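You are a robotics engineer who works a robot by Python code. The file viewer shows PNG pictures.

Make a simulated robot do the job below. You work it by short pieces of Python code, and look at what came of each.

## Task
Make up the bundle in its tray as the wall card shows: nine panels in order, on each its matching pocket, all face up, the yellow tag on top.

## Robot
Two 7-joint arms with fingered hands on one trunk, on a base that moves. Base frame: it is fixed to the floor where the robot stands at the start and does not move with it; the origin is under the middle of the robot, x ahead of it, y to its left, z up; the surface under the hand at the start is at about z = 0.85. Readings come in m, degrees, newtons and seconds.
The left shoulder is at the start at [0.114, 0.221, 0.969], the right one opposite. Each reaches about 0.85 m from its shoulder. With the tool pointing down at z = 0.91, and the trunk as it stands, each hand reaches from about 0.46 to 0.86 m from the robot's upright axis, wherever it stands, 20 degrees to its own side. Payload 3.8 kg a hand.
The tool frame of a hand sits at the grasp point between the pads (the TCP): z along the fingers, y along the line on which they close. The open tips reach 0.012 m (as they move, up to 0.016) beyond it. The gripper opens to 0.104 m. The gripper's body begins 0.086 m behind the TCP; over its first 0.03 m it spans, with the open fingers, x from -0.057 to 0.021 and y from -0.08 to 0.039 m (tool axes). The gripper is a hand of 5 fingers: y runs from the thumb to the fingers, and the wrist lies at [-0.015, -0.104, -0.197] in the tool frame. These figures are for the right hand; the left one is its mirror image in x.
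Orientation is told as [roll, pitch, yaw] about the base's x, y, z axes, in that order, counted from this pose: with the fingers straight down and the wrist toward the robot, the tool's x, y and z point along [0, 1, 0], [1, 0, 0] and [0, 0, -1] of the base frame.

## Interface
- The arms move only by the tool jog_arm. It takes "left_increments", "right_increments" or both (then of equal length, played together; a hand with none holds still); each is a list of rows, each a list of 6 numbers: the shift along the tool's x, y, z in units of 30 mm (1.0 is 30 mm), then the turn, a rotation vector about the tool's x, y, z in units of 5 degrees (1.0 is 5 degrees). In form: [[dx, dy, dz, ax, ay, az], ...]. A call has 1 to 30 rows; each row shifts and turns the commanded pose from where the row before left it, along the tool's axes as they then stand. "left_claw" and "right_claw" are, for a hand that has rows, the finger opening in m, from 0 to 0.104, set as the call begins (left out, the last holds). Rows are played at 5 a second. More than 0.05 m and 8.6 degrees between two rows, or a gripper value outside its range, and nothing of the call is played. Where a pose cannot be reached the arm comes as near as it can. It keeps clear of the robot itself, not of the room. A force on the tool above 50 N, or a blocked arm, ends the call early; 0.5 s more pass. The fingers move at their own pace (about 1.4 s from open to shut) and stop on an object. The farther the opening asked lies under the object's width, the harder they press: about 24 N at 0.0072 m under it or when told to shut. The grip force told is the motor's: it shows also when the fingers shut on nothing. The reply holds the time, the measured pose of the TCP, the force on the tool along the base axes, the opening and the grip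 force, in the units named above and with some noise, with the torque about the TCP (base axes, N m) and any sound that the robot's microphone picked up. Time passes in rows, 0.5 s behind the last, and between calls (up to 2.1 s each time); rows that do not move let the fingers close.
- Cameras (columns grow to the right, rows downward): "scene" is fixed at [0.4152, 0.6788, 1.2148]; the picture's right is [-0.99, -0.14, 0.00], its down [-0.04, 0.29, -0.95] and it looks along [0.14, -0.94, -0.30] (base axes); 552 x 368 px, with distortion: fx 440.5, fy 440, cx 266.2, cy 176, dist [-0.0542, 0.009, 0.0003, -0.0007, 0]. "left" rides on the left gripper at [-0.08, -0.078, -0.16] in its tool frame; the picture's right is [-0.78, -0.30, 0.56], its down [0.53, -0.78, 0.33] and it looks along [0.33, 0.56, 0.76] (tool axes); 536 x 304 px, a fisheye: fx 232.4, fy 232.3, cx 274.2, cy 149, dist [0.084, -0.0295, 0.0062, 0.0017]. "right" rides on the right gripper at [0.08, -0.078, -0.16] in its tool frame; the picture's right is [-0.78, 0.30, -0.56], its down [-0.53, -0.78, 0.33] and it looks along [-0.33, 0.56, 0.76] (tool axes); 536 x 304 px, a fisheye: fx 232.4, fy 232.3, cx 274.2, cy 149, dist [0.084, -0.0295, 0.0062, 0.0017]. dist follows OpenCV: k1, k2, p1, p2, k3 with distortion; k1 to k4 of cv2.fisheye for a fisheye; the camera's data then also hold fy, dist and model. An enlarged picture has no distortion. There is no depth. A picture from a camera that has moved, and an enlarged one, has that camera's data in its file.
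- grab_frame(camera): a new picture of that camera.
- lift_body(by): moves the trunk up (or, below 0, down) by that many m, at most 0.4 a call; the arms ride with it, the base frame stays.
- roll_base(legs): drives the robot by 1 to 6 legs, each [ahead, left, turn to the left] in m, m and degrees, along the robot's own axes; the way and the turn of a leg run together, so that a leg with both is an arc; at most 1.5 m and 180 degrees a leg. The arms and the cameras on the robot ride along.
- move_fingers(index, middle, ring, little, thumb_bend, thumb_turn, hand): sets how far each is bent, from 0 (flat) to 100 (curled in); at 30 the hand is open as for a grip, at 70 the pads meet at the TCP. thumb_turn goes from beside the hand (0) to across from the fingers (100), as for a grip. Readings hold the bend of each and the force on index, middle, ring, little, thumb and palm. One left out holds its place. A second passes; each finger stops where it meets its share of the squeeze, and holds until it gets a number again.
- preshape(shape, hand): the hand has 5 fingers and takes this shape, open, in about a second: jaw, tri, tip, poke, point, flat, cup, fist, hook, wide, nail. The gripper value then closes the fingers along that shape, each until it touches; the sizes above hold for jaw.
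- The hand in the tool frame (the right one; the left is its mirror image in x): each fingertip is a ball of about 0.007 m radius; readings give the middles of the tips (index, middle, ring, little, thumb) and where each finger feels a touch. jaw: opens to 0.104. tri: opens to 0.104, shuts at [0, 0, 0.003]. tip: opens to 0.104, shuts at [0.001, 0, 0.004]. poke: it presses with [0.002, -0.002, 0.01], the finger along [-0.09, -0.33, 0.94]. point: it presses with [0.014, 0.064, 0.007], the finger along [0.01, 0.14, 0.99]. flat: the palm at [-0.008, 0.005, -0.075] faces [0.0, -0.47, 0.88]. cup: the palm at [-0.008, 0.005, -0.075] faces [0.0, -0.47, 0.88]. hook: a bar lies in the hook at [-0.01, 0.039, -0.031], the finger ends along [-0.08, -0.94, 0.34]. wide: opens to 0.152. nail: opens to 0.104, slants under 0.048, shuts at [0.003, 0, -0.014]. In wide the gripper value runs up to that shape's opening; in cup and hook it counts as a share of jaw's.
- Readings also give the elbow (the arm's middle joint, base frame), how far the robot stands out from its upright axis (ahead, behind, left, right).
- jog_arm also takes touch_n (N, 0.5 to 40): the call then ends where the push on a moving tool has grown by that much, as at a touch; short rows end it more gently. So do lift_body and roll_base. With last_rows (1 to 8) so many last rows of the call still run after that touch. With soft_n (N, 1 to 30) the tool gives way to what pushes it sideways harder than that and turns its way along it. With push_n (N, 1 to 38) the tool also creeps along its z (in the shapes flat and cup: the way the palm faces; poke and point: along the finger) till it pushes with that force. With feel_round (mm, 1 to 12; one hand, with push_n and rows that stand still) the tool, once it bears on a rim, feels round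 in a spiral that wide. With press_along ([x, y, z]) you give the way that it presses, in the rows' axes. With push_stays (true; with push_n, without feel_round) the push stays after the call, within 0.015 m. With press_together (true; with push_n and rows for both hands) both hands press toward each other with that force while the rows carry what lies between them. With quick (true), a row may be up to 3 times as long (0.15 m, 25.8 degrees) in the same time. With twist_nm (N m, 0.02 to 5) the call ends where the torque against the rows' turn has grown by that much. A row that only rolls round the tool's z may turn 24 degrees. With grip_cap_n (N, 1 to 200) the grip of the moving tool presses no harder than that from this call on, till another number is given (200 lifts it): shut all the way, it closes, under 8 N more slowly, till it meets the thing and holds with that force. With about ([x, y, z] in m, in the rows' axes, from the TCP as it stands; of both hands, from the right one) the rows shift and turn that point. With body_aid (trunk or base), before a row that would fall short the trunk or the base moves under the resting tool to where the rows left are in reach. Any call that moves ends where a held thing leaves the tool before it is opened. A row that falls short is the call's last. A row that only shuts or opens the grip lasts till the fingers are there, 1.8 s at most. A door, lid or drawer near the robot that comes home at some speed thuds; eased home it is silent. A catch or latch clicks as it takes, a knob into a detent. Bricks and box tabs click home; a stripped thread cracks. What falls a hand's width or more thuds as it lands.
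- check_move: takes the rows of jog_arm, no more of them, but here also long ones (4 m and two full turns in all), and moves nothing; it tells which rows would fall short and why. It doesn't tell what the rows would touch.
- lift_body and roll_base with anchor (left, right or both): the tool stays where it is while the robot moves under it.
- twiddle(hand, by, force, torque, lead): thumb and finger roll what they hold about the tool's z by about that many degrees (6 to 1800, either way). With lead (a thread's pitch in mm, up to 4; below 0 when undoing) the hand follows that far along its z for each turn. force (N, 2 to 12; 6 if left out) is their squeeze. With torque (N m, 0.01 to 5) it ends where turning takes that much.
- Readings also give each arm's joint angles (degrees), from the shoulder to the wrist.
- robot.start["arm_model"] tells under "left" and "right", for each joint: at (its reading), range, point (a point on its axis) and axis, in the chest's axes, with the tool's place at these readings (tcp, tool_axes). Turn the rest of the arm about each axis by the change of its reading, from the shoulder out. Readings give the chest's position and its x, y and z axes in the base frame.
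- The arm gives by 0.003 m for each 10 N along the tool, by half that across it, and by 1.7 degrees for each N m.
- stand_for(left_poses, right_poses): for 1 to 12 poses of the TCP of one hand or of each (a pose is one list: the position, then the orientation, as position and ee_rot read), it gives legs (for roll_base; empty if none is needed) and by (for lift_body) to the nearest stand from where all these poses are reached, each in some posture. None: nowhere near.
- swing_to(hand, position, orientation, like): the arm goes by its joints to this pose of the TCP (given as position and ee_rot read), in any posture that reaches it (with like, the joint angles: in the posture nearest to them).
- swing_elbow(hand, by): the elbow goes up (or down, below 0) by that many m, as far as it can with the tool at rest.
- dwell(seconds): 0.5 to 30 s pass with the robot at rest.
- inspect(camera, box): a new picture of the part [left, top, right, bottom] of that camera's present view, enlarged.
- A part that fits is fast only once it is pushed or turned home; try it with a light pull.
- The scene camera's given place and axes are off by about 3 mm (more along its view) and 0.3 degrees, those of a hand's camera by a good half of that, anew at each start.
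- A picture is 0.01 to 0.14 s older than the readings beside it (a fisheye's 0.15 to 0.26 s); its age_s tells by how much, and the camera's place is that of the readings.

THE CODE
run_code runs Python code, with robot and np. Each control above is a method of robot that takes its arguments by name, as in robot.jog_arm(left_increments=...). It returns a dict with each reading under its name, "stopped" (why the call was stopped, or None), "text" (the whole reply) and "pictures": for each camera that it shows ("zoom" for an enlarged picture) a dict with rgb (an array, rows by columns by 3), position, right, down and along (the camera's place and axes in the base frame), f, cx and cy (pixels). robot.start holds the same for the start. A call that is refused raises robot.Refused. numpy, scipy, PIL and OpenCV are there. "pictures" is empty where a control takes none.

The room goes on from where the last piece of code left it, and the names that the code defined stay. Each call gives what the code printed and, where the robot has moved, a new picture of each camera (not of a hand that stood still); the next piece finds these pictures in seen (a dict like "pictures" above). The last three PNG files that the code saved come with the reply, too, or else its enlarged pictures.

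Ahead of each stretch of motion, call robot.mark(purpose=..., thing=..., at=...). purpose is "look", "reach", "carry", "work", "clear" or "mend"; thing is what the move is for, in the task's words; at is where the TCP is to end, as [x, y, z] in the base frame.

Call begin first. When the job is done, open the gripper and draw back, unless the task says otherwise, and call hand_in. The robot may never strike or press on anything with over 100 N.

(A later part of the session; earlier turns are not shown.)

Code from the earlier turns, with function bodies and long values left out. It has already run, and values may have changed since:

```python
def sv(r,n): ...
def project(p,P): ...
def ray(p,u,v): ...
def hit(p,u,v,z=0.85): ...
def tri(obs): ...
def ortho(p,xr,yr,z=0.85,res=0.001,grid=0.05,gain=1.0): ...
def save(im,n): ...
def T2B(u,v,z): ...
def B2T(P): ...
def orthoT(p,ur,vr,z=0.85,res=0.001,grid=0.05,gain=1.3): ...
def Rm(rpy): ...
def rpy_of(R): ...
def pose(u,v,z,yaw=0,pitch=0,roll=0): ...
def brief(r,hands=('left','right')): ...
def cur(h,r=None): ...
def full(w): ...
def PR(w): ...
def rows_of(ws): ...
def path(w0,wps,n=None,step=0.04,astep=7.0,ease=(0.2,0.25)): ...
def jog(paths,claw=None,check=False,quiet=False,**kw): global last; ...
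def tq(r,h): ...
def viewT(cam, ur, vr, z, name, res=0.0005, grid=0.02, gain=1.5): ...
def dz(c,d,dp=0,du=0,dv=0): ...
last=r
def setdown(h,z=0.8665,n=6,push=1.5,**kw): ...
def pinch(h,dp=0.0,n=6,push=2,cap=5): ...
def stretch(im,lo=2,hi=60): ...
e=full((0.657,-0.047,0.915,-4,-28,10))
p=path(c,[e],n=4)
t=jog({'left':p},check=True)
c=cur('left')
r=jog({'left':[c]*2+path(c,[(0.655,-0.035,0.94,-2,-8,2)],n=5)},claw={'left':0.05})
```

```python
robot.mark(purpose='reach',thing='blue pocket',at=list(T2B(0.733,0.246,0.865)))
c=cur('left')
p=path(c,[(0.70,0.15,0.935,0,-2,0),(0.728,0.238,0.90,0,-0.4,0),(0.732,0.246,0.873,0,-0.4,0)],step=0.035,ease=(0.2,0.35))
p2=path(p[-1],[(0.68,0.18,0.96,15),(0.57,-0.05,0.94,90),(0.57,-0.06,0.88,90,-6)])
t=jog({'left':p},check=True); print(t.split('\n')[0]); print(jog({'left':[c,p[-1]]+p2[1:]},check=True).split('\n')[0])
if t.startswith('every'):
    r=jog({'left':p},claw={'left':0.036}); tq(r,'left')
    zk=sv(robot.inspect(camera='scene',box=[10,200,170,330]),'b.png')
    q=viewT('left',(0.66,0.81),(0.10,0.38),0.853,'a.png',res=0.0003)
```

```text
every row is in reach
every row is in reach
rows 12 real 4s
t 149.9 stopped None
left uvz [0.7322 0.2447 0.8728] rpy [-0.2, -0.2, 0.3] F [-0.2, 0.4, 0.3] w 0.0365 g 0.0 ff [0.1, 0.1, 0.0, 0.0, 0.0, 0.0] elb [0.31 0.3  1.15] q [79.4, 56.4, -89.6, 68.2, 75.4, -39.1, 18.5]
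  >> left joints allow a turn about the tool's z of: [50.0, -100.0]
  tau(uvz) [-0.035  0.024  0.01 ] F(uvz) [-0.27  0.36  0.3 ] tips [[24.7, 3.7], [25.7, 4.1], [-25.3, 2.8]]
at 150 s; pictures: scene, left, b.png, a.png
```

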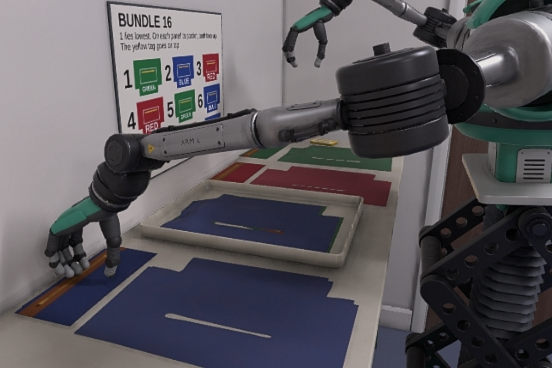

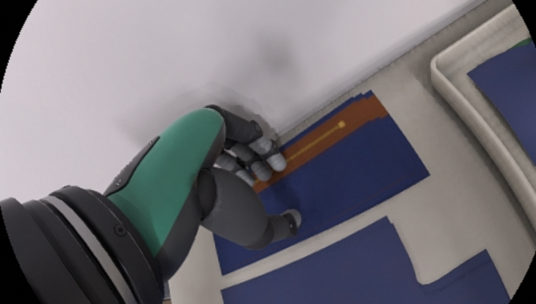

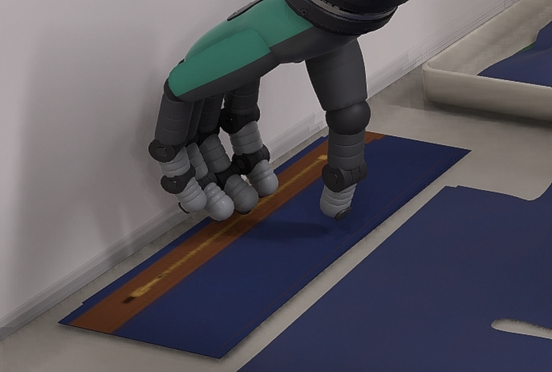

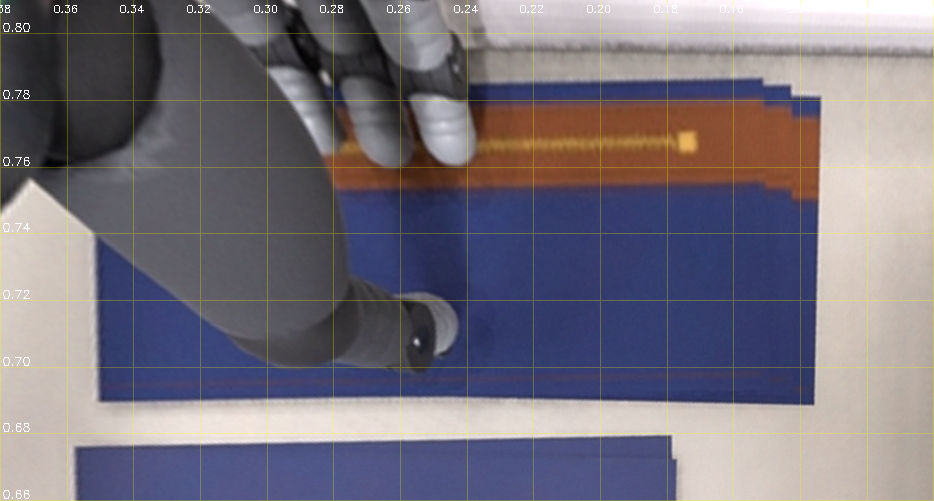

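```python
r=setdown('left',z=0.866,push=2,n=5,u=0.731,v=0.248,yaw=1,pitch=-0.3,roll=0)
robot.mark(purpose='work',thing='blue pocket',at=list(T2B(0.731,0.248,0.864)))
r=pinch('left',dp=0,push=2.5,n=6)
zk=sv(robot.inspect(camera='scene',box=[10,215,170,335]),'b.png')
zj=sv(robot.inspect(camera='left',box=[190,60,450,304]),'c.png')
```

```text
rows 8 real 5s
t 151.7 stopped None
left uvz [0.731  0.2488 0.8631] rpy [-0.1, -0.3, 0.7] F [0.1, 0.1, 2.0] w 0.0364 g 0.1 ff [0.0, 0.0, 0.0, 0.1, 0.0, 0.0] elb [0.31 0.3  1.15] q [78.3, 56.2, -89.6, 67.3, 75.0, -38.0, 18.8]
  >> left_mean force: [-0.39, -0.12, 1.66]
  >> right_mean force: [-0.4, 0.3, -0.18]
  >> left joints allow a turn about the tool's z of: [50.0, -90.0]
  tau(uvz) [0.018 0.013 0.   ] F(uvz) [0.08 0.12 2.  ] tips [[24.7, 3.7], [25.7, 4.1], [-25.3, 2.8]]
rows 6 real 6s
t 153.4 stopped None
left uvz [0.7297 0.2476 0.864 ] rpy [-0.3, -0.4, 0.7] F [0.4, -0.4, 3.2] w 0.0 g 0.0 ff [0.0, 0.0, 0.0, 0.1, 0.1, 0.0] elb [0.31 0.3  1.15] q [78.4, 56.2, -89.6, 67.5, 74.8, -38.1, 19.0]
  >> left_mean force: [-0.11, 0.04, 3.16]
  >> right_mean force: [0.01, -0.21, -0.05]
  >> left joints allow a turn about the tool's z of: [50.0, -90.0]
  tau(uvz) [ 0.008  0.012 -0.02 ] F(uvz) [ 0.46 -0.33  3.2 ] tips [[6.6, 5.0], [5.6, 2.7], [-11.2, 2.9]]
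at 154 s; pictures: scene, left, b.png, c.png
```

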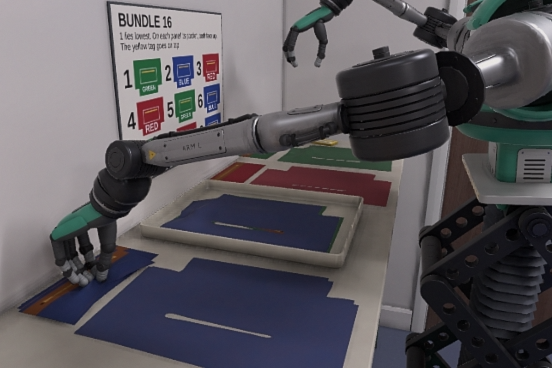

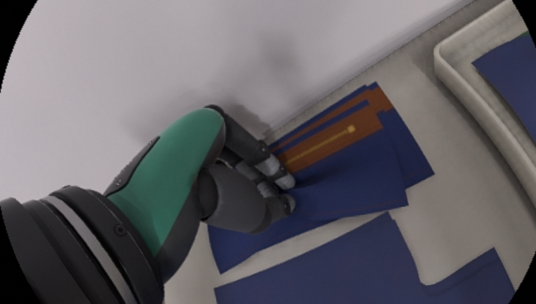

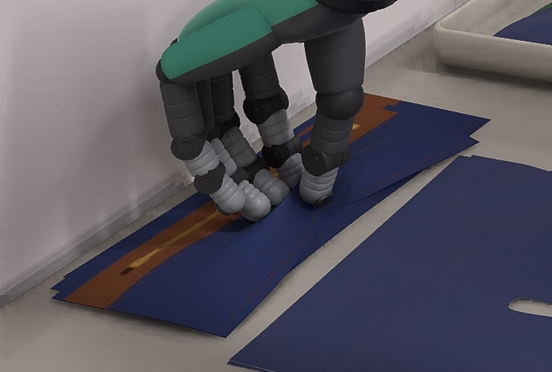

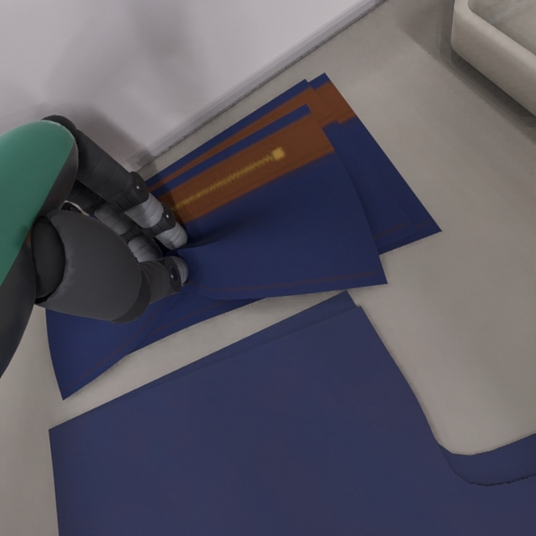

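```python
robot.mark(purpose='carry',thing='blue pocket',at=list(T2B(0.57,-0.06,0.885)))
c=cur('left')
p=path(c,[(0.72,0.245,0.91,1,0),(0.665,0.17,0.96,22,0),(0.59,0.02,0.96,68,-3),(0.572,-0.052,0.925,90,-6)],step=0.04,astep=7,ease=(0.25,0.3))
t=jog({'left':p},check=True); print(t.split('\n')[0])
if t.startswith('every'):
    r=jog({'left':[c]*1+p}); tq(r,'left')
    zk=sv(robot.inspect(camera='scene',box=[0,120,380,340]),'b.png')
    q=viewT('right',(0.35,0.79),(-0.22,0.12),0.90,'c.png',gain=2)
    q=viewT('left',(0.35,0.79),(-0.22,0.12),0.90,'a.png',gain=2)
```

```text
every row is in reach
rows 20 real 18s
t 158.3 stopped None
left uvz [ 0.5743 -0.0535  0.9214] rpy [0.0, -6.4, 90.1] F [0.2, -0.6, -0.3] w 0.0 g 5.3 ff [0.1, 0.1, 0.1, 0.0, 0.1, 0.0] elb [0.42 0.11 1.2 ] q [94.8, 12.9, -106.2, 83.1, 77.0, -114.7, 158.6]
  >> left joints allow a turn about the tool's z of: [310.0, -10.0]
  tau(uvz) [0.003 0.041 0.01 ] F(uvz) [ 0.3  -0.56 -0.3 ] tips [[4.5, 5.4], [2.8, 3.3], [-10.4, 2.4]]
at 158 s; pictures: scene, left, b.png, c.png, a.png
```

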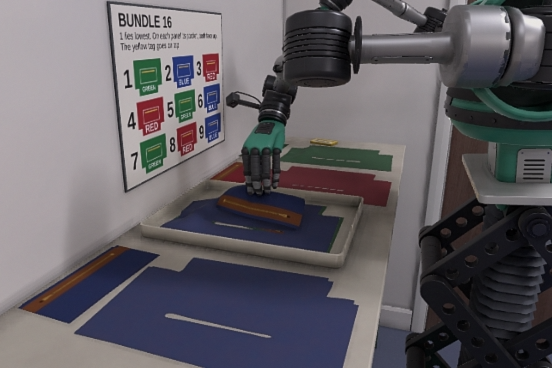

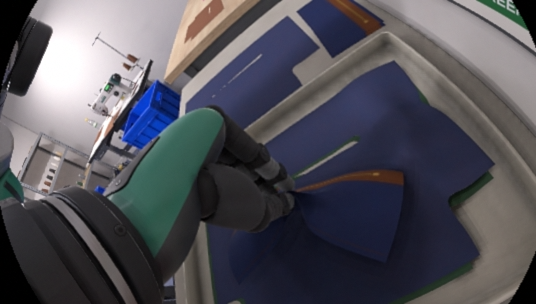

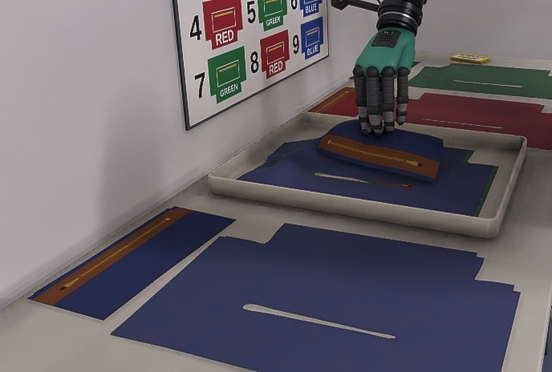

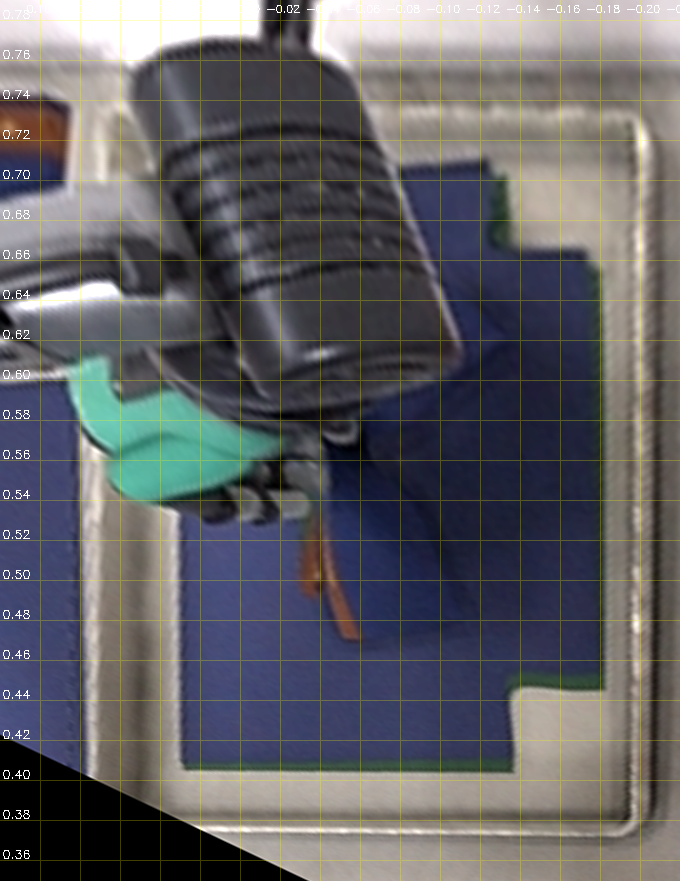

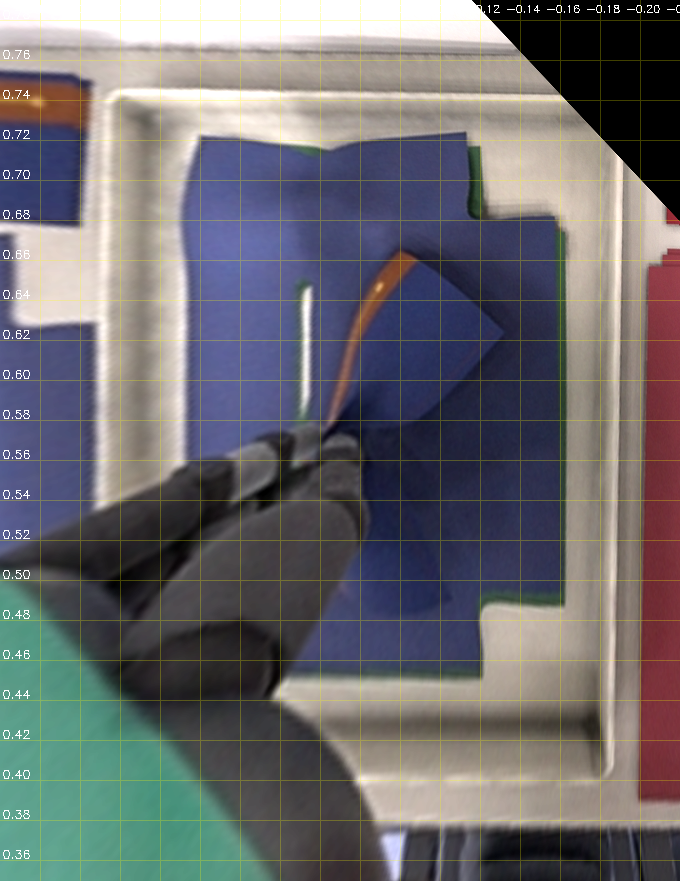

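```python
c=cur('left')
p=path(c,[(0.572,-0.044,0.907,95,-5)],n=3)
t=jog({'left':p},check=True); print(t.split('\n')[0])
r=jog({'left':p})
robot.mark(purpose='clear',thing='blue pocket',at=list(T2B(0.572,-0.044,0.93)))
c=cur('left')
r=jog({'left':[c]*3},claw={'left':0.04})
zk=sv(robot.inspect(camera='scene',box=[140,150,370,270]),'b.png')
q=viewT('left',(0.35,0.79),(-0.22,0.12),0.862,'a.png',gain=2)
q=viewT('right',(0.29,0.81),(-0.49,-0.18),0.854,'c.png',gain=2)
```

```text
every row is in reach
rows 3 real 8s
t 159.4 stopped None
left uvz [ 0.572  -0.0433  0.9078] rpy [-0.1, -5.0, 95.2] F [0.7, 0.2, 0.6] w 0.0 g 4.7 ff [0.1, 0.0, 0.1, 0.0, 0.1, 0.1] elb [0.42 0.11 1.2 ] q [97.0, 13.2, -110.7, 82.2, 82.6, -110.5, 162.6]
  >> left joints allow a turn about the tool's z of: [140.0, -10.0]
rows 2 real 7s
t 160.7 stopped None
left uvz [ 0.5724 -0.0432  0.9081] rpy [-0.1, -5.0, 95.2] F [0.1, -0.1, -0.5] w 0.0387 g 0.0 ff [0.0, 0.0, 0.0, 0.0, 0.0, 0.0] elb [0.42 0.11 1.2 ] q [97.0, 13.2, -110.7, 82.3, 82.6, -110.5, 162.6]
  >> left_mean force: [-0.19, 0.03, -0.01]
  >> right_mean force: [0.08, -0.08, 0.15]
  >> left joints allow a turn about the tool's z of: [140.0, -10.0]
at 161 s; pictures: scene, left, b.png, a.png, c.png
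```

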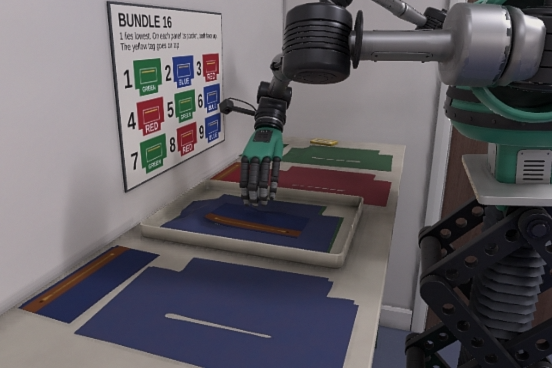

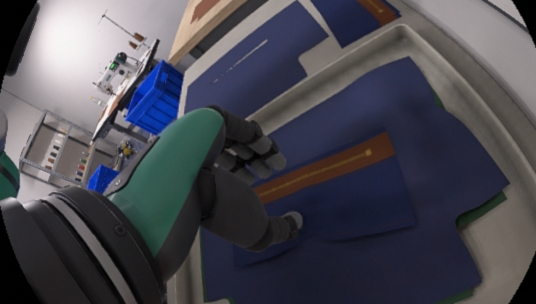

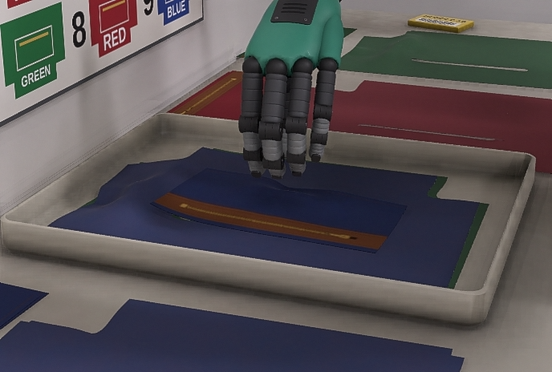

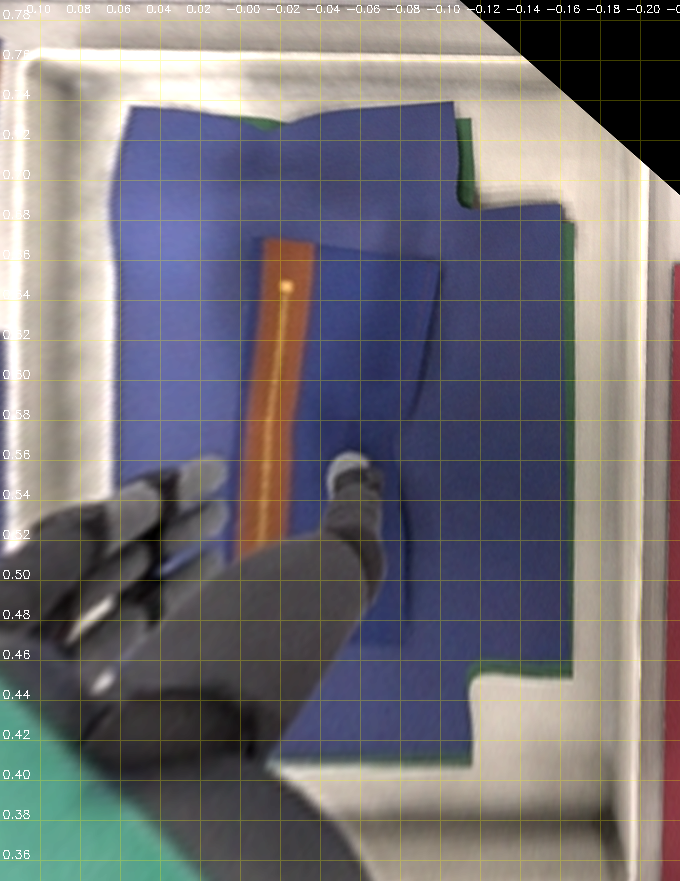

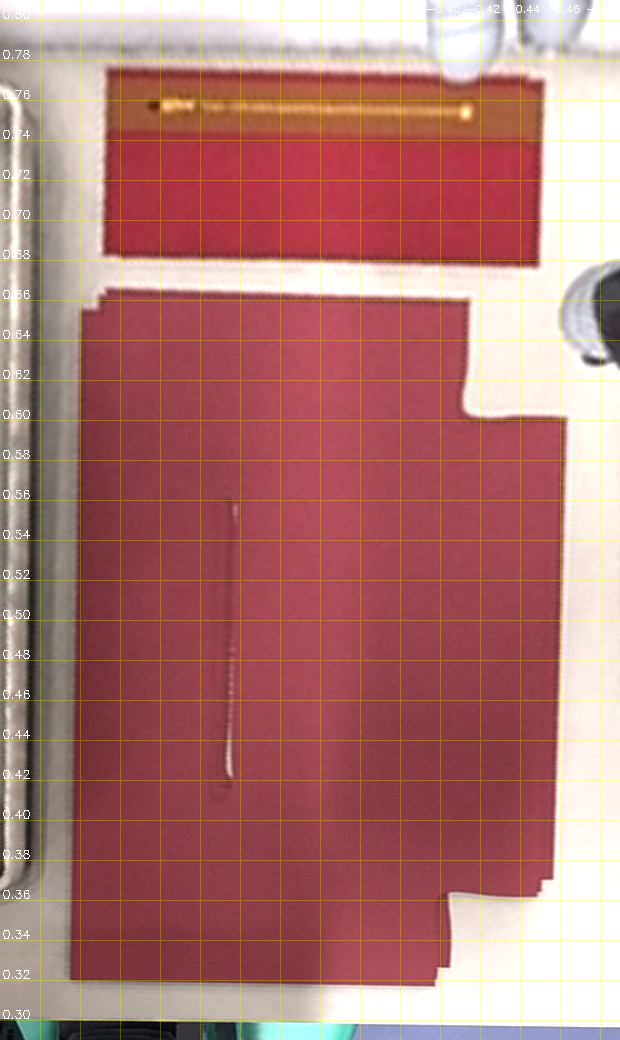

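```python
robot.mark(purpose='reach',thing='red panel',at=list(T2B(0.608,-0.331,0.865)))
pl=path(cur('left'),[(0.572,-0.02,0.98,80,-2),(0.57,0.12,1.15,30,0),(0.57,0.22,1.30,-20,0)],n=21)
pr=path(cur('right'),[(0.595,-0.34,0.97,4,-0.3),(0.608,-0.331,0.874,-1,-0.3)],n=16,ease=(0.25,0.35)); pr=[pr[0]]*5+pr
t=jog({'right':pr,'left':pl},check=True); print(t.split('\n')[0])
if t.startswith('every'):
    r=jog({'right':pr,'left':pl},claw={'left':0.05,'right':0.05}); tq(r,'right')
    q=viewT('left',(0.35,0.79),(-0.22,0.12),0.862,'a.png',gain=1.8)
    zj=sv(robot.inspect(camera='right',box=[150,70,300,200]),'c.png')
    save(stretch(orthoT(zj,(0.59,0.70),(-0.36,-0.20),z=0.853,res=0.00018,gain=1.0,grid=0.01)),'b.png')
```

```text
every row is in reach
rows 21 real 11s
t 165.3 stopped None
right uvz [ 0.6086 -0.3315  0.8741] rpy [-0.1, -0.2, -0.6] F [-0.1, 0.6, 0.2] w 0.0496 g 0.0 ff [0.0, 0.1, 0.1, 0.0, 0.1, 0.0] elb [ 0.31 -0.6   1.17] q [85.2, 56.5, -101.5, 113.1, 39.7, -59.6, 75.0]
left uvz [0.5714 0.2204 1.3   ] rpy [-0.3, 0.1, -20.0] F [0.0, 0.6, -0.3] w 0.0485 g 0.1 ff [0.0, 0.0, 0.0, 0.0, 0.0, 0.1] elb [0.22 0.33 1.3 ] q [140.4, 68.9, -96.6, 84.9, 105.2, -90.0, 0.0]
  >> left joints allow a turn about the tool's z of: [70.0, -120.0]
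  >> right joints allow a turn about the tool's z of: [120.0, -210.0]
  tau(uvz) [-0.012  0.008  0.   ] F(uvz) [-0.2   0.57  0.2 ] tips [[31.9, 4.9], [31.9, 4.7], [-32.3, 2.8]]
at 165 s; pictures: scene, right, left, a.png, c.png, b.png
```

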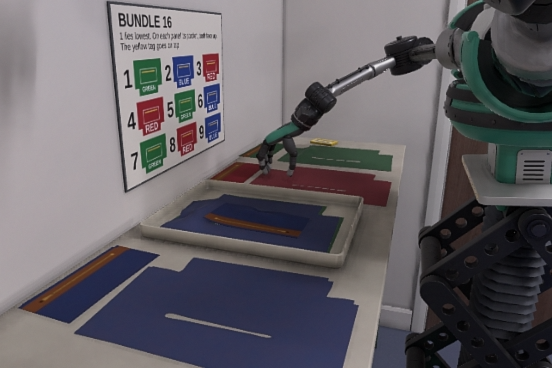

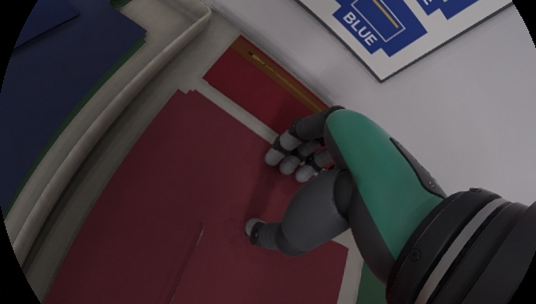

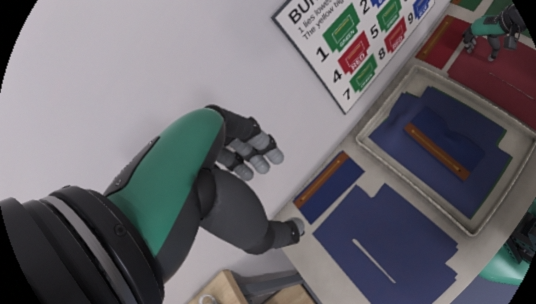

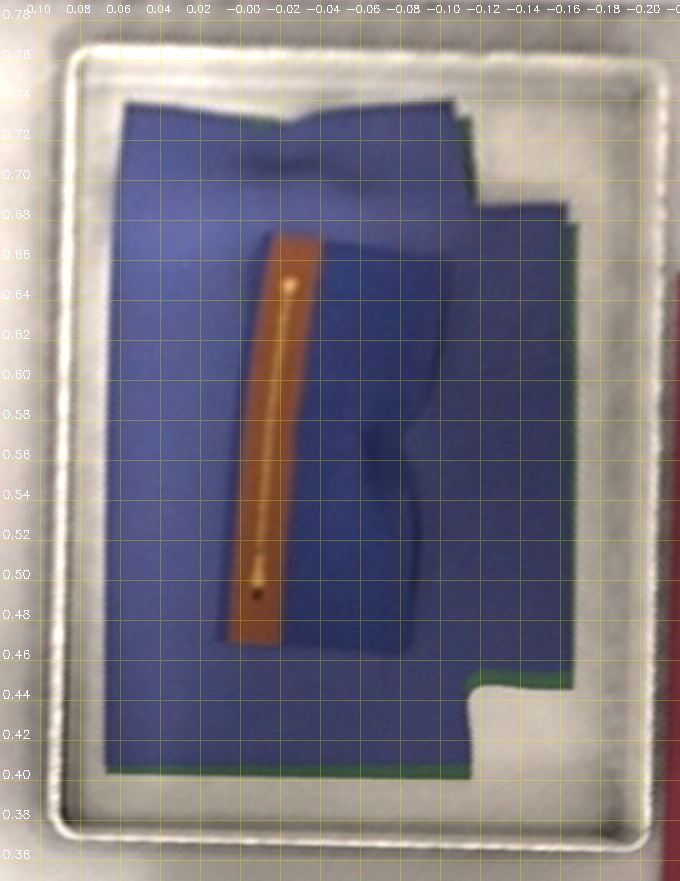

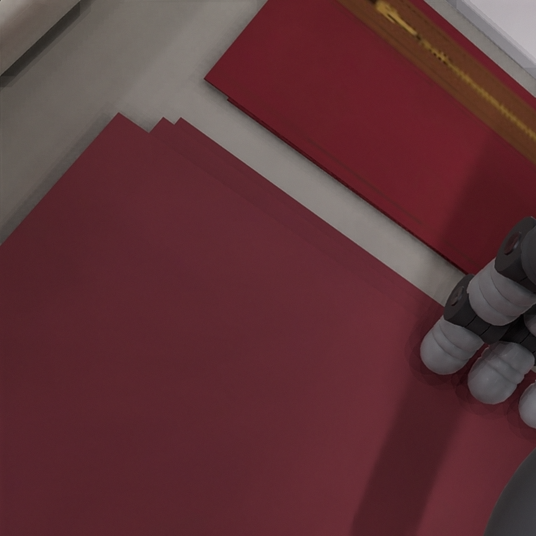

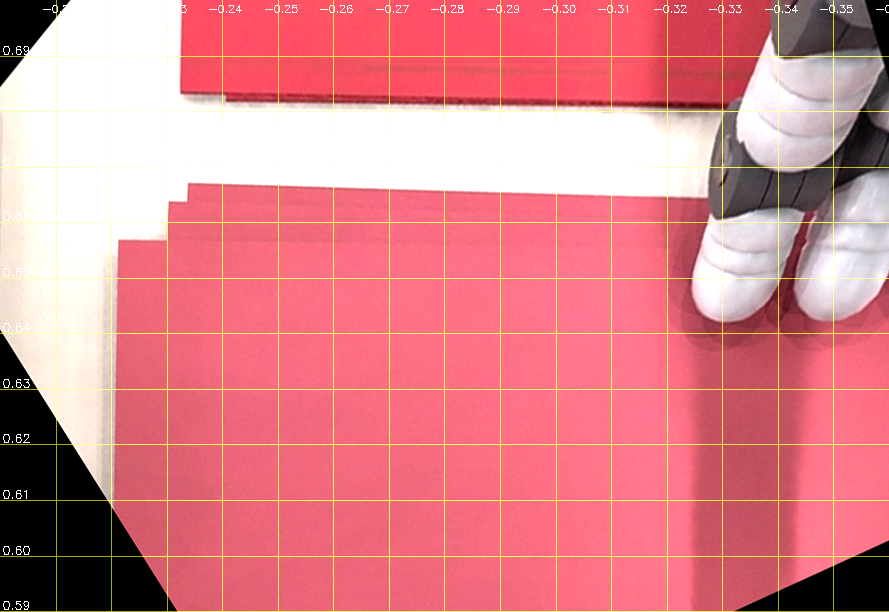

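```python
r=setdown('right',z=0.866,push=3.3,n=5,pitch=-0.4,roll=0,yaw=-1)
```

```text
rows 8 real 7s
t 167.2 stopped None
right uvz [ 0.6092 -0.3306  0.8635] rpy [0.0, -0.6, -1.1] F [0.2, -0.9, 3.0] w 0.0501 g 0.1 ff [0.1, 0.1, 0.1, 0.1, 0.0, 0.0] elb [ 0.32 -0.6   1.16] q [83.8, 56.0, -101.5, 112.4, 37.7, -59.0, 76.4]
  >> left_mean force: [0.09, -0.06, -0.08]
  >> right_mean force: [-0.1, -0.33, 4.51]
  >> right joints allow a turn about the tool's z of: [120.0, -40.0]
  tau(uvz) [-0.032  0.066  0.   ] F(uvz) [ 0.35 -0.85  3.  ] tips [[31.9, 4.9], [31.9, 4.7], [-32.3, 2.8]]
at 167 s; pictures: scene, right
```

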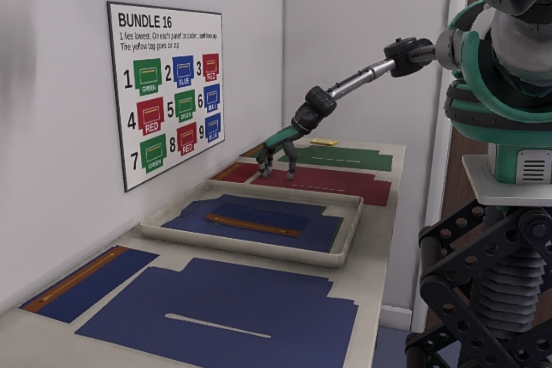

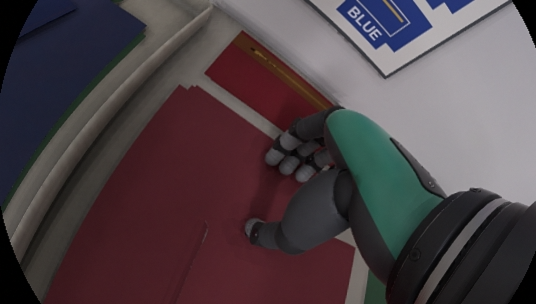

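```python
robot.mark(purpose='work',thing='red panel',at=list(T2B(0.609,-0.331,0.864)))
r=pinch('right',dp=0.2,push=3.5,n=8)
zk=sv(robot.inspect(camera='scene',box=[220,135,400,215]),'b.png')
zj=sv(robot.inspect(camera='right',box=[100,60,360,304]),'c.png')
```

```text
rows 8 real 9s
t 169.3 stopped None
right uvz [ 0.6089 -0.3306  0.8638] rpy [0.1, -0.5, -1.1] F [-0.9, 0.1, 3.7] w 0.0 g 0.0 ff [0.1, 0.0, 0.1, 0.0, 0.0, 0.0] elb [ 0.32 -0.6   1.16] q [83.8, 56.1, -101.5, 112.4, 37.8, -59.0, 76.4]
  >> left_mean force: [-0.03, -0.3, 0.34]
  >> right_mean force: [-1.22, 0.27, 3.87]
  >> right joints allow a turn about the tool's z of: [120.0, -40.0]
  tau(uvz) [0.011 0.053 0.01 ] F(uvz) [-0.9  -0.05  3.7 ] tips [[3.1, 5.0], [4.3, 4.5], [-9.3, 4.0]]
at 170 s; pictures: scene, right, b.png, c.png
```

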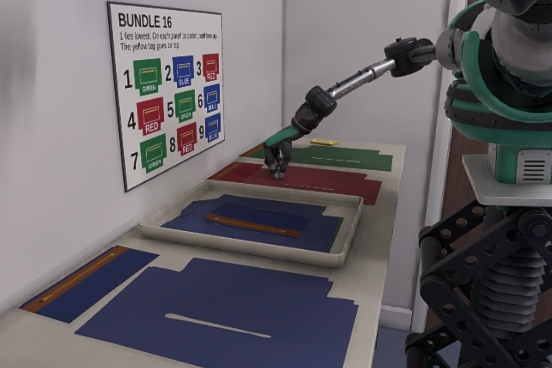

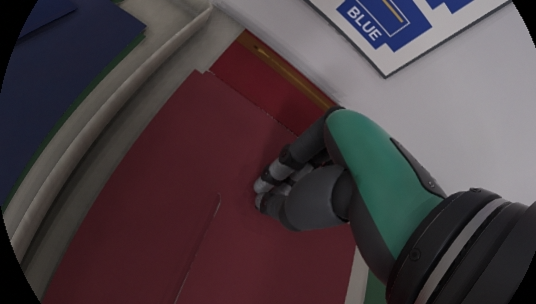

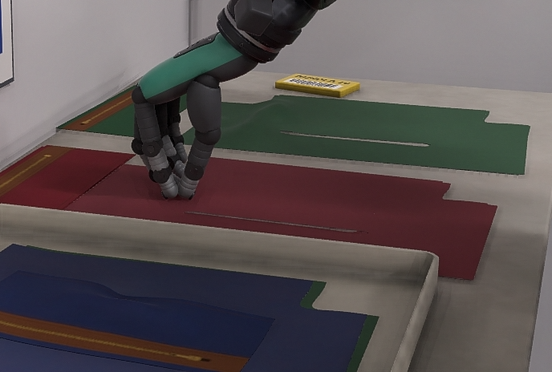

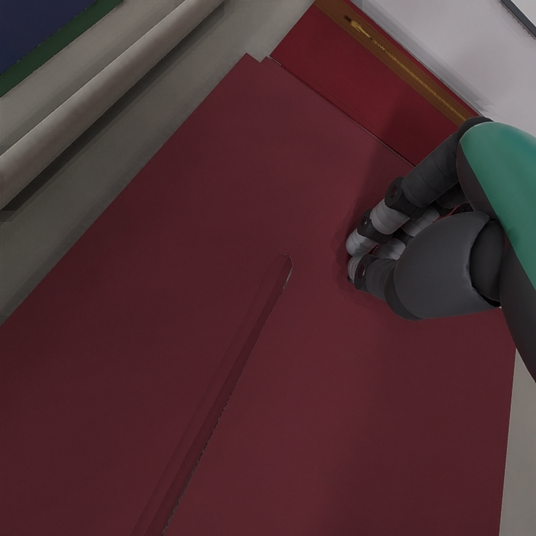

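```python
robot.mark(purpose='mend',thing='red panel',at=list(T2B(0.611,-0.331,0.864)))
c=cur('right')
r=jog({'right':path(c,[dz(c,0,du=-0.022)],n=4)},push_n=3.5,quiet=True)
c=dz(cur('right'),-0.0018)
e=full((0.611,-0.331,0.871,-1,0.0,0))
r=jog({'right':path(c,[(0.592,-0.331,0.872,-1,0.0,0),e],n=5)},claw={'right':0.05},grip_cap_n=200); tq(r,'right')
zj=sv(robot.inspect(camera='right',box=[150,70,300,200]),'c.png')
save(stretch(orthoT(zj,(0.59,0.70),(-0.36,-0.20),z=0.853,res=0.00018,gain=1.0,grid=0.01)),'b.png')
```

```text
rows 5 real 4s
t 172.1 stopped None
right uvz [ 0.6126 -0.3318  0.8725] rpy [-0.2, -0.1, -1.1] F [-0.3, -0.6, -0.4] w 0.0492 g 0.1 ff [0.1, 0.1, 0.0, 0.1, 0.1, 0.0] elb [ 0.31 -0.6   1.16] q [83.9, 56.0, -99.8, 112.1, 39.7, -60.1, 74.6]
  >> right joints allow a turn about the tool's z of: [120.0, -200.0]
  tau(uvz) [ 0.012 -0.008 -0.04 ] F(uvz) [-0.19 -0.64 -0.4 ] tips [[31.6, 4.4], [32.2, 4.4], [-32.2, 3.1]]
at 172 s; pictures: scene, right, c.png, b.png
```

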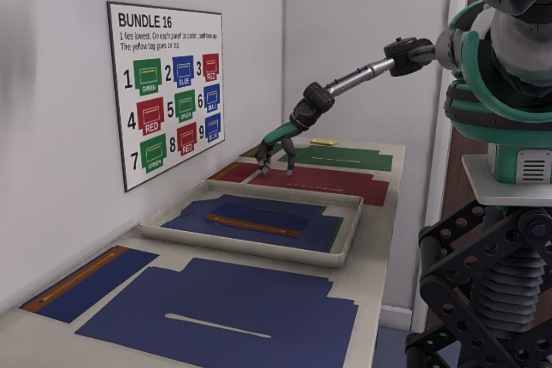

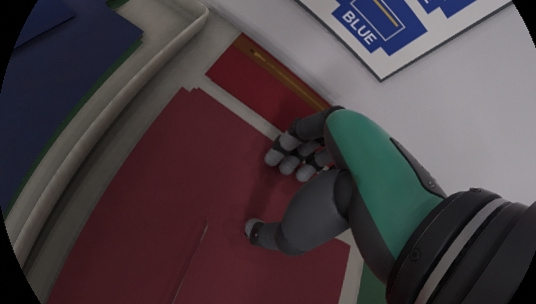

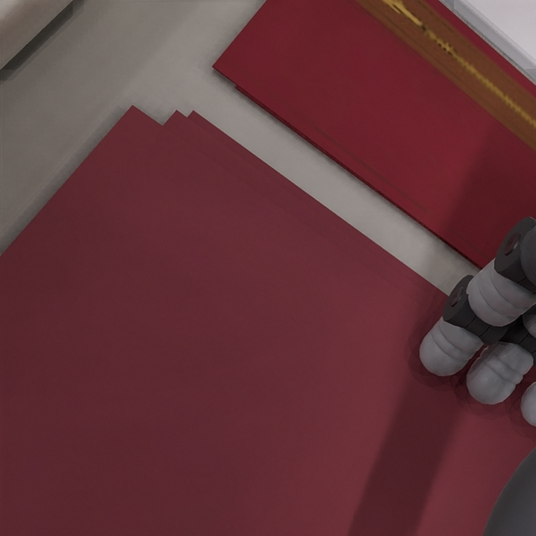

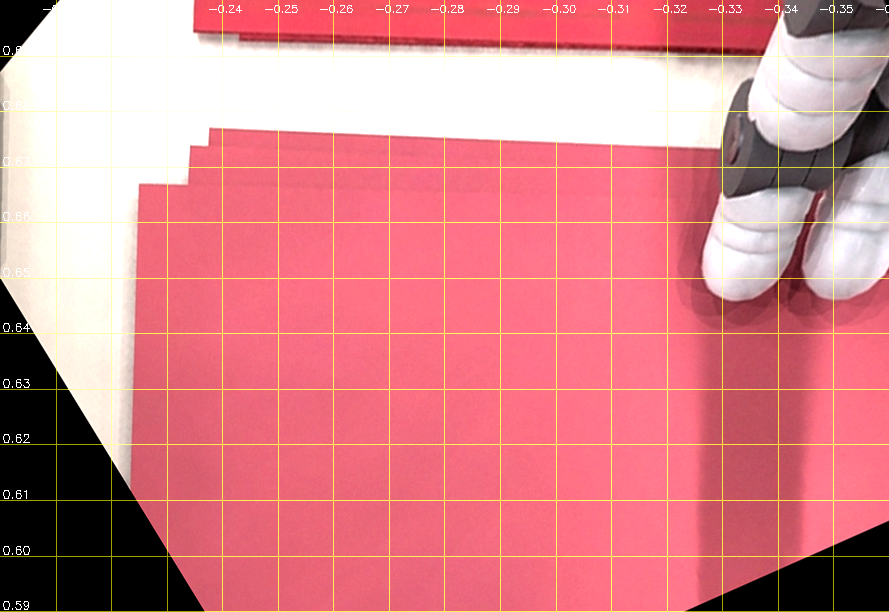

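```python
def bal(h,n=1):
    global last
    T=[B2T(last[h+'_wrist_torque'])]; F=[last[h+'_contact_force'][2]]
    for i in range(n):
        last=robot.dwell(seconds=0.5); T.append(B2T(last[h+'_wrist_torque'])); F.append(last[h+'_mean force'][2])
    print('tau_v',[round(t[1],3) for t in T],'Fz',F,'pitch',last[h+'_ee_rot'][1]); return np.mean([t[1] for t in T]),F[-1]
r=setdown('right',z=0.866,push=3.3,n=5,pitch=-0.1,roll=0,yaw=-1.3,u=0.619,v=-0.334)
bal('right')
```

```text
rows 8 real 7s
t 174.0 stopped None
right uvz [ 0.6186 -0.3334  0.8636] rpy [-0.1, -0.1, -1.1] F [-0.5, 0.9, 4.4] w 0.0503 g 0.1 ff [0.0, 0.1, 0.0, 0.1, 0.1, 0.0] elb [ 0.32 -0.6   1.16] q [82.9, 55.1, -99.8, 109.8, 39.2, -58.6, 74.2]
  >> left_mean force: [-0.22, -0.11, 0.24]
  >> right_mean force: [-0.81, 0.31, 4.01]
  >> right joints allow a turn about the tool's z of: [130.0, -40.0]
  tau(uvz) [-0.05   0.113  0.03 ] F(uvz) [-0.65  0.8   4.4 ] tips [[31.6, 4.4], [32.2, 4.4], [-32.2, 3.1]]
tau_v [np.float64(0.113), np.float64(0.074)] Fz [4.4, 3.89] pitch -0.1
at 175 s; pictures: scene, right
```

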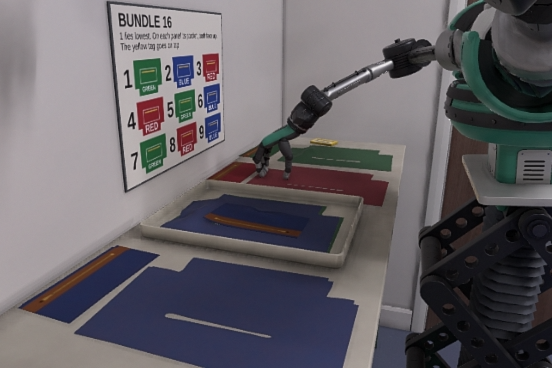

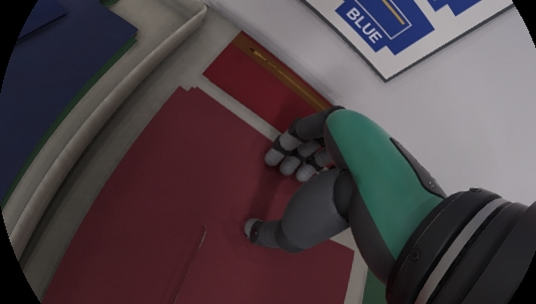

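```python
def level(h,tau,push,target=-0.02,tol=0.025,maxit=3):
    for i in range(maxit):
        if abs(tau-target)<=tol: break
        dp=float(np.clip(3.8*(tau-target),-0.6,0.6))
        c=cur(h); e=dz(c,0,dp)
        jog({h:[c,e,e,e]},push_n=push,quiet=True); print('dp',round(dp,2),end=' ')
        tau,F=bal(h)
    return tau
tau=level('right',0.093,3.3)
```

```text
dp 0.43 tau_v [np.float64(-0.124), np.float64(-0.122)] Fz [4.6, 4.25] pitch 0.0
dp -0.39 tau_v [np.float64(-0.053), np.float64(-0.015)] Fz [1.8, 2.71] pitch -0.1
at 178 s; pictures: scene
```

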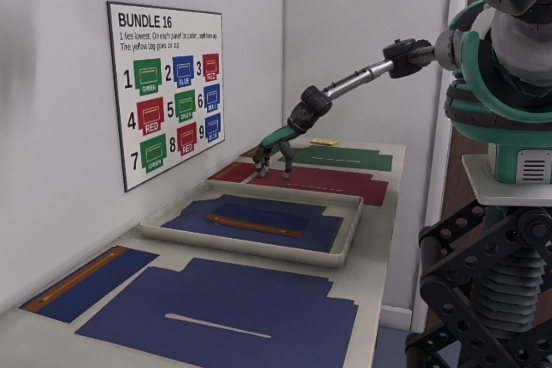

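```python
robot.mark(purpose='work',thing='red panel',at=list(T2B(0.619,-0.333,0.864)))
c=cur('right'); e=dz(c,-0.0004)
r=jog({'right':[c]+[e]*8},claw={'right':0.0},grip_cap_n=5,push_n=3.8); tq(r,'right')
zk=sv(robot.inspect(camera='scene',box=[220,135,400,215]),'b.png')
zj=sv(robot.inspect(camera='right',box=[100,60,360,304]),'c.png')
```

```text
rows 8 real 8s
t 179.6 stopped None
right uvz [ 0.6177 -0.3327  0.8645] rpy [0.3, -0.1, -1.7] F [-1.3, -0.3, 3.2] w 0.0018 g 0.1 ff [0.0, 0.0, 0.0, 0.0, 0.0, 0.0] elb [ 0.32 -0.59  1.16] q [82.7, 55.2, -99.6, 110.0, 39.2, -58.9, 74.7]
  >> left_mean force: [0.04, 0.01, 0.19]
  >> right_mean force: [-0.52, 0.15, 3.9]
  >> right joints allow a turn about the tool's z of: [130.0, -40.0]
  tau(uvz) [-0.01   0.059 -0.03 ] F(uvz) [-1.23 -0.52  3.2 ] tips [[5.8, 5.2], [4.8, 3.8], [-14.9, 3.1]]
at 180 s; pictures: scene, right, b.png, c.png
```

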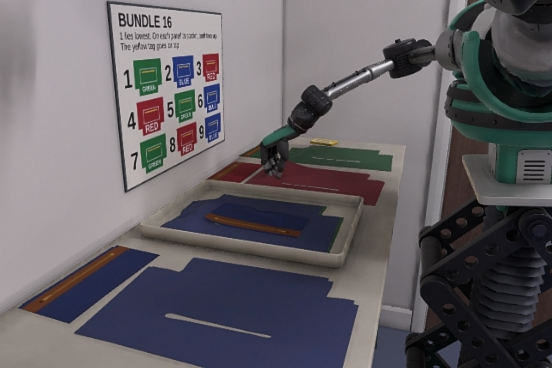

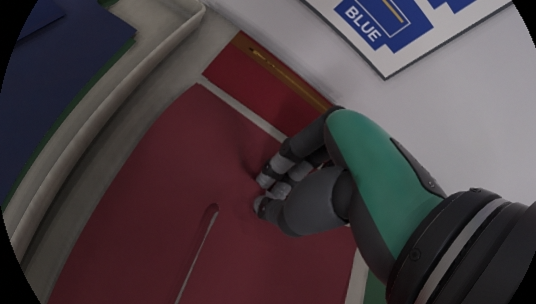

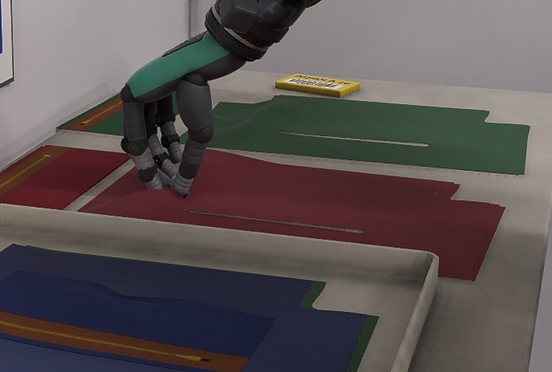

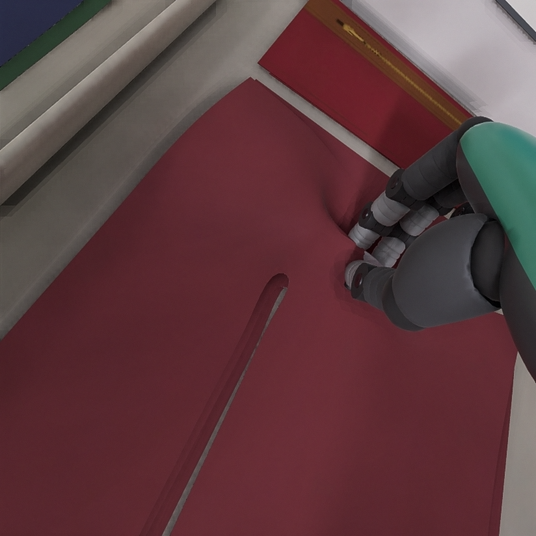

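```python
robot.mark(purpose='carry',thing='red panel',at=list(T2B(0.655,-0.044,0.915)))
c=cur('right')
r=jog({'right':[c]+path(dz(c,-0.0015),[(0.607,-0.333,0.915,-1.5,0,0)],n=5)[1:]}); tq(r,'right')
zk=sv(robot.inspect(camera='scene',box=[220,115,400,215]),'b.png')
zj=sv(robot.inspect(camera='right',box=[100,60,360,304]),'c.png')
```

```text
rows 5 real 6s
t 181.4 stopped None
right uvz [ 0.6067 -0.334   0.9132] rpy [-0.2, -0.2, -1.1] F [0.5, -0.3, 0.4] w 0.0 g 5.0 ff [0.0, 0.1, 0.0, 0.1, 0.0, 0.1] elb [ 0.31 -0.61  1.17] q [86.4, 58.6, -96.4, 115.9, 44.2, -64.0, 71.3]
  >> right joints allow a turn about the tool's z of: [120.0, -210.0]
  tau(uvz) [ 0.005 -0.03   0.   ] F(uvz) [ 0.54 -0.21  0.4 ] tips [[5.3, 3.6], [2.0, 5.1], [-9.1, 4.1]]
at 181 s; pictures: scene, right, b.png, c.png
```

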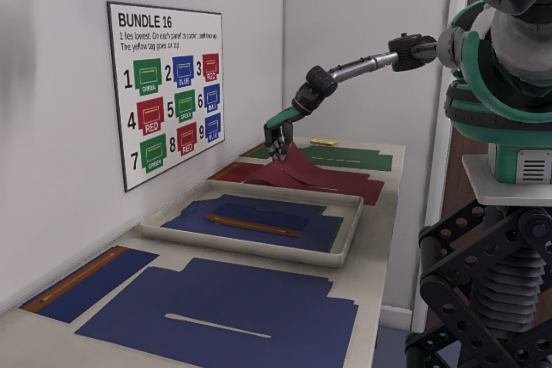

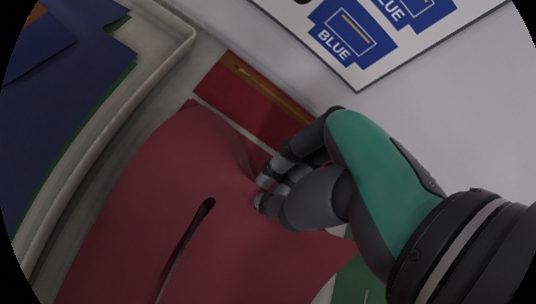

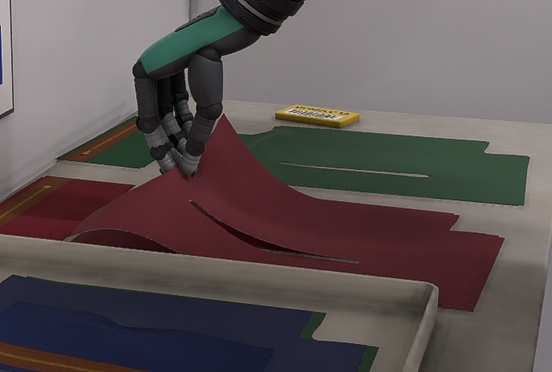

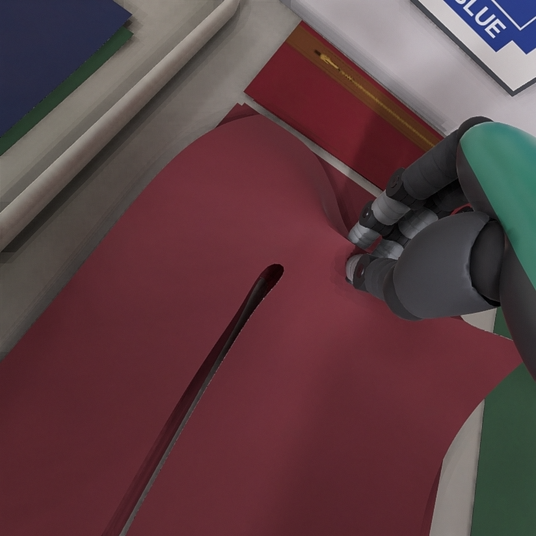

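```python
c=cur('right')
p=path(c,[(0.545,-0.33,1.05,2,3),(0.47,-0.26,1.18,8,9),(0.39,-0.025,1.195,15,14)],step=0.035,ease=(0.2,0.35))
t=jog({'right':p+path(p[-1],[(0.372,-0.01,1.15,18,14)],n=3)[1:]},check=True); print(t.split('\n')[0])
if t.startswith('every'):
    r=jog({'right':p}); tq(r,'right')
    zk=sv(robot.inspect(camera='scene',box=[280,130,420,270]),'a.png')
    zj=sv(robot.inspect(camera='right',box=[110,130,330,304]),'b.png')
    zm=sv(robot.inspect(camera='left',box=[440,90,536,230]),'c.png')
```

```text
every row is in reach
rows 22 real 18s
t 186.1 stopped None
right uvz [ 0.3917 -0.0246  1.1968] rpy [0.1, 14.1, 15.0] F [0.4, -0.7, -0.6] w 0.0 g 5.2 ff [0.0, 0.0, 0.0, 0.1, 0.0, 0.0] elb [ 0.39 -0.37  1.35] q [123.1, 5.9, -76.1, 102.0, 98.3, -97.1, 84.3]
  >> right joints allow a turn about the tool's z of: [70.0, -160.0]
  tau(uvz) [-0.005  0.03  -0.01 ] F(uvz) [ 0.51 -0.62 -0.6 ] tips [[5.3, 3.6], [2.0, 5.1], [-9.2, 4.5]]
at 187 s; pictures: scene, right, a.png, b.png, c.png
```

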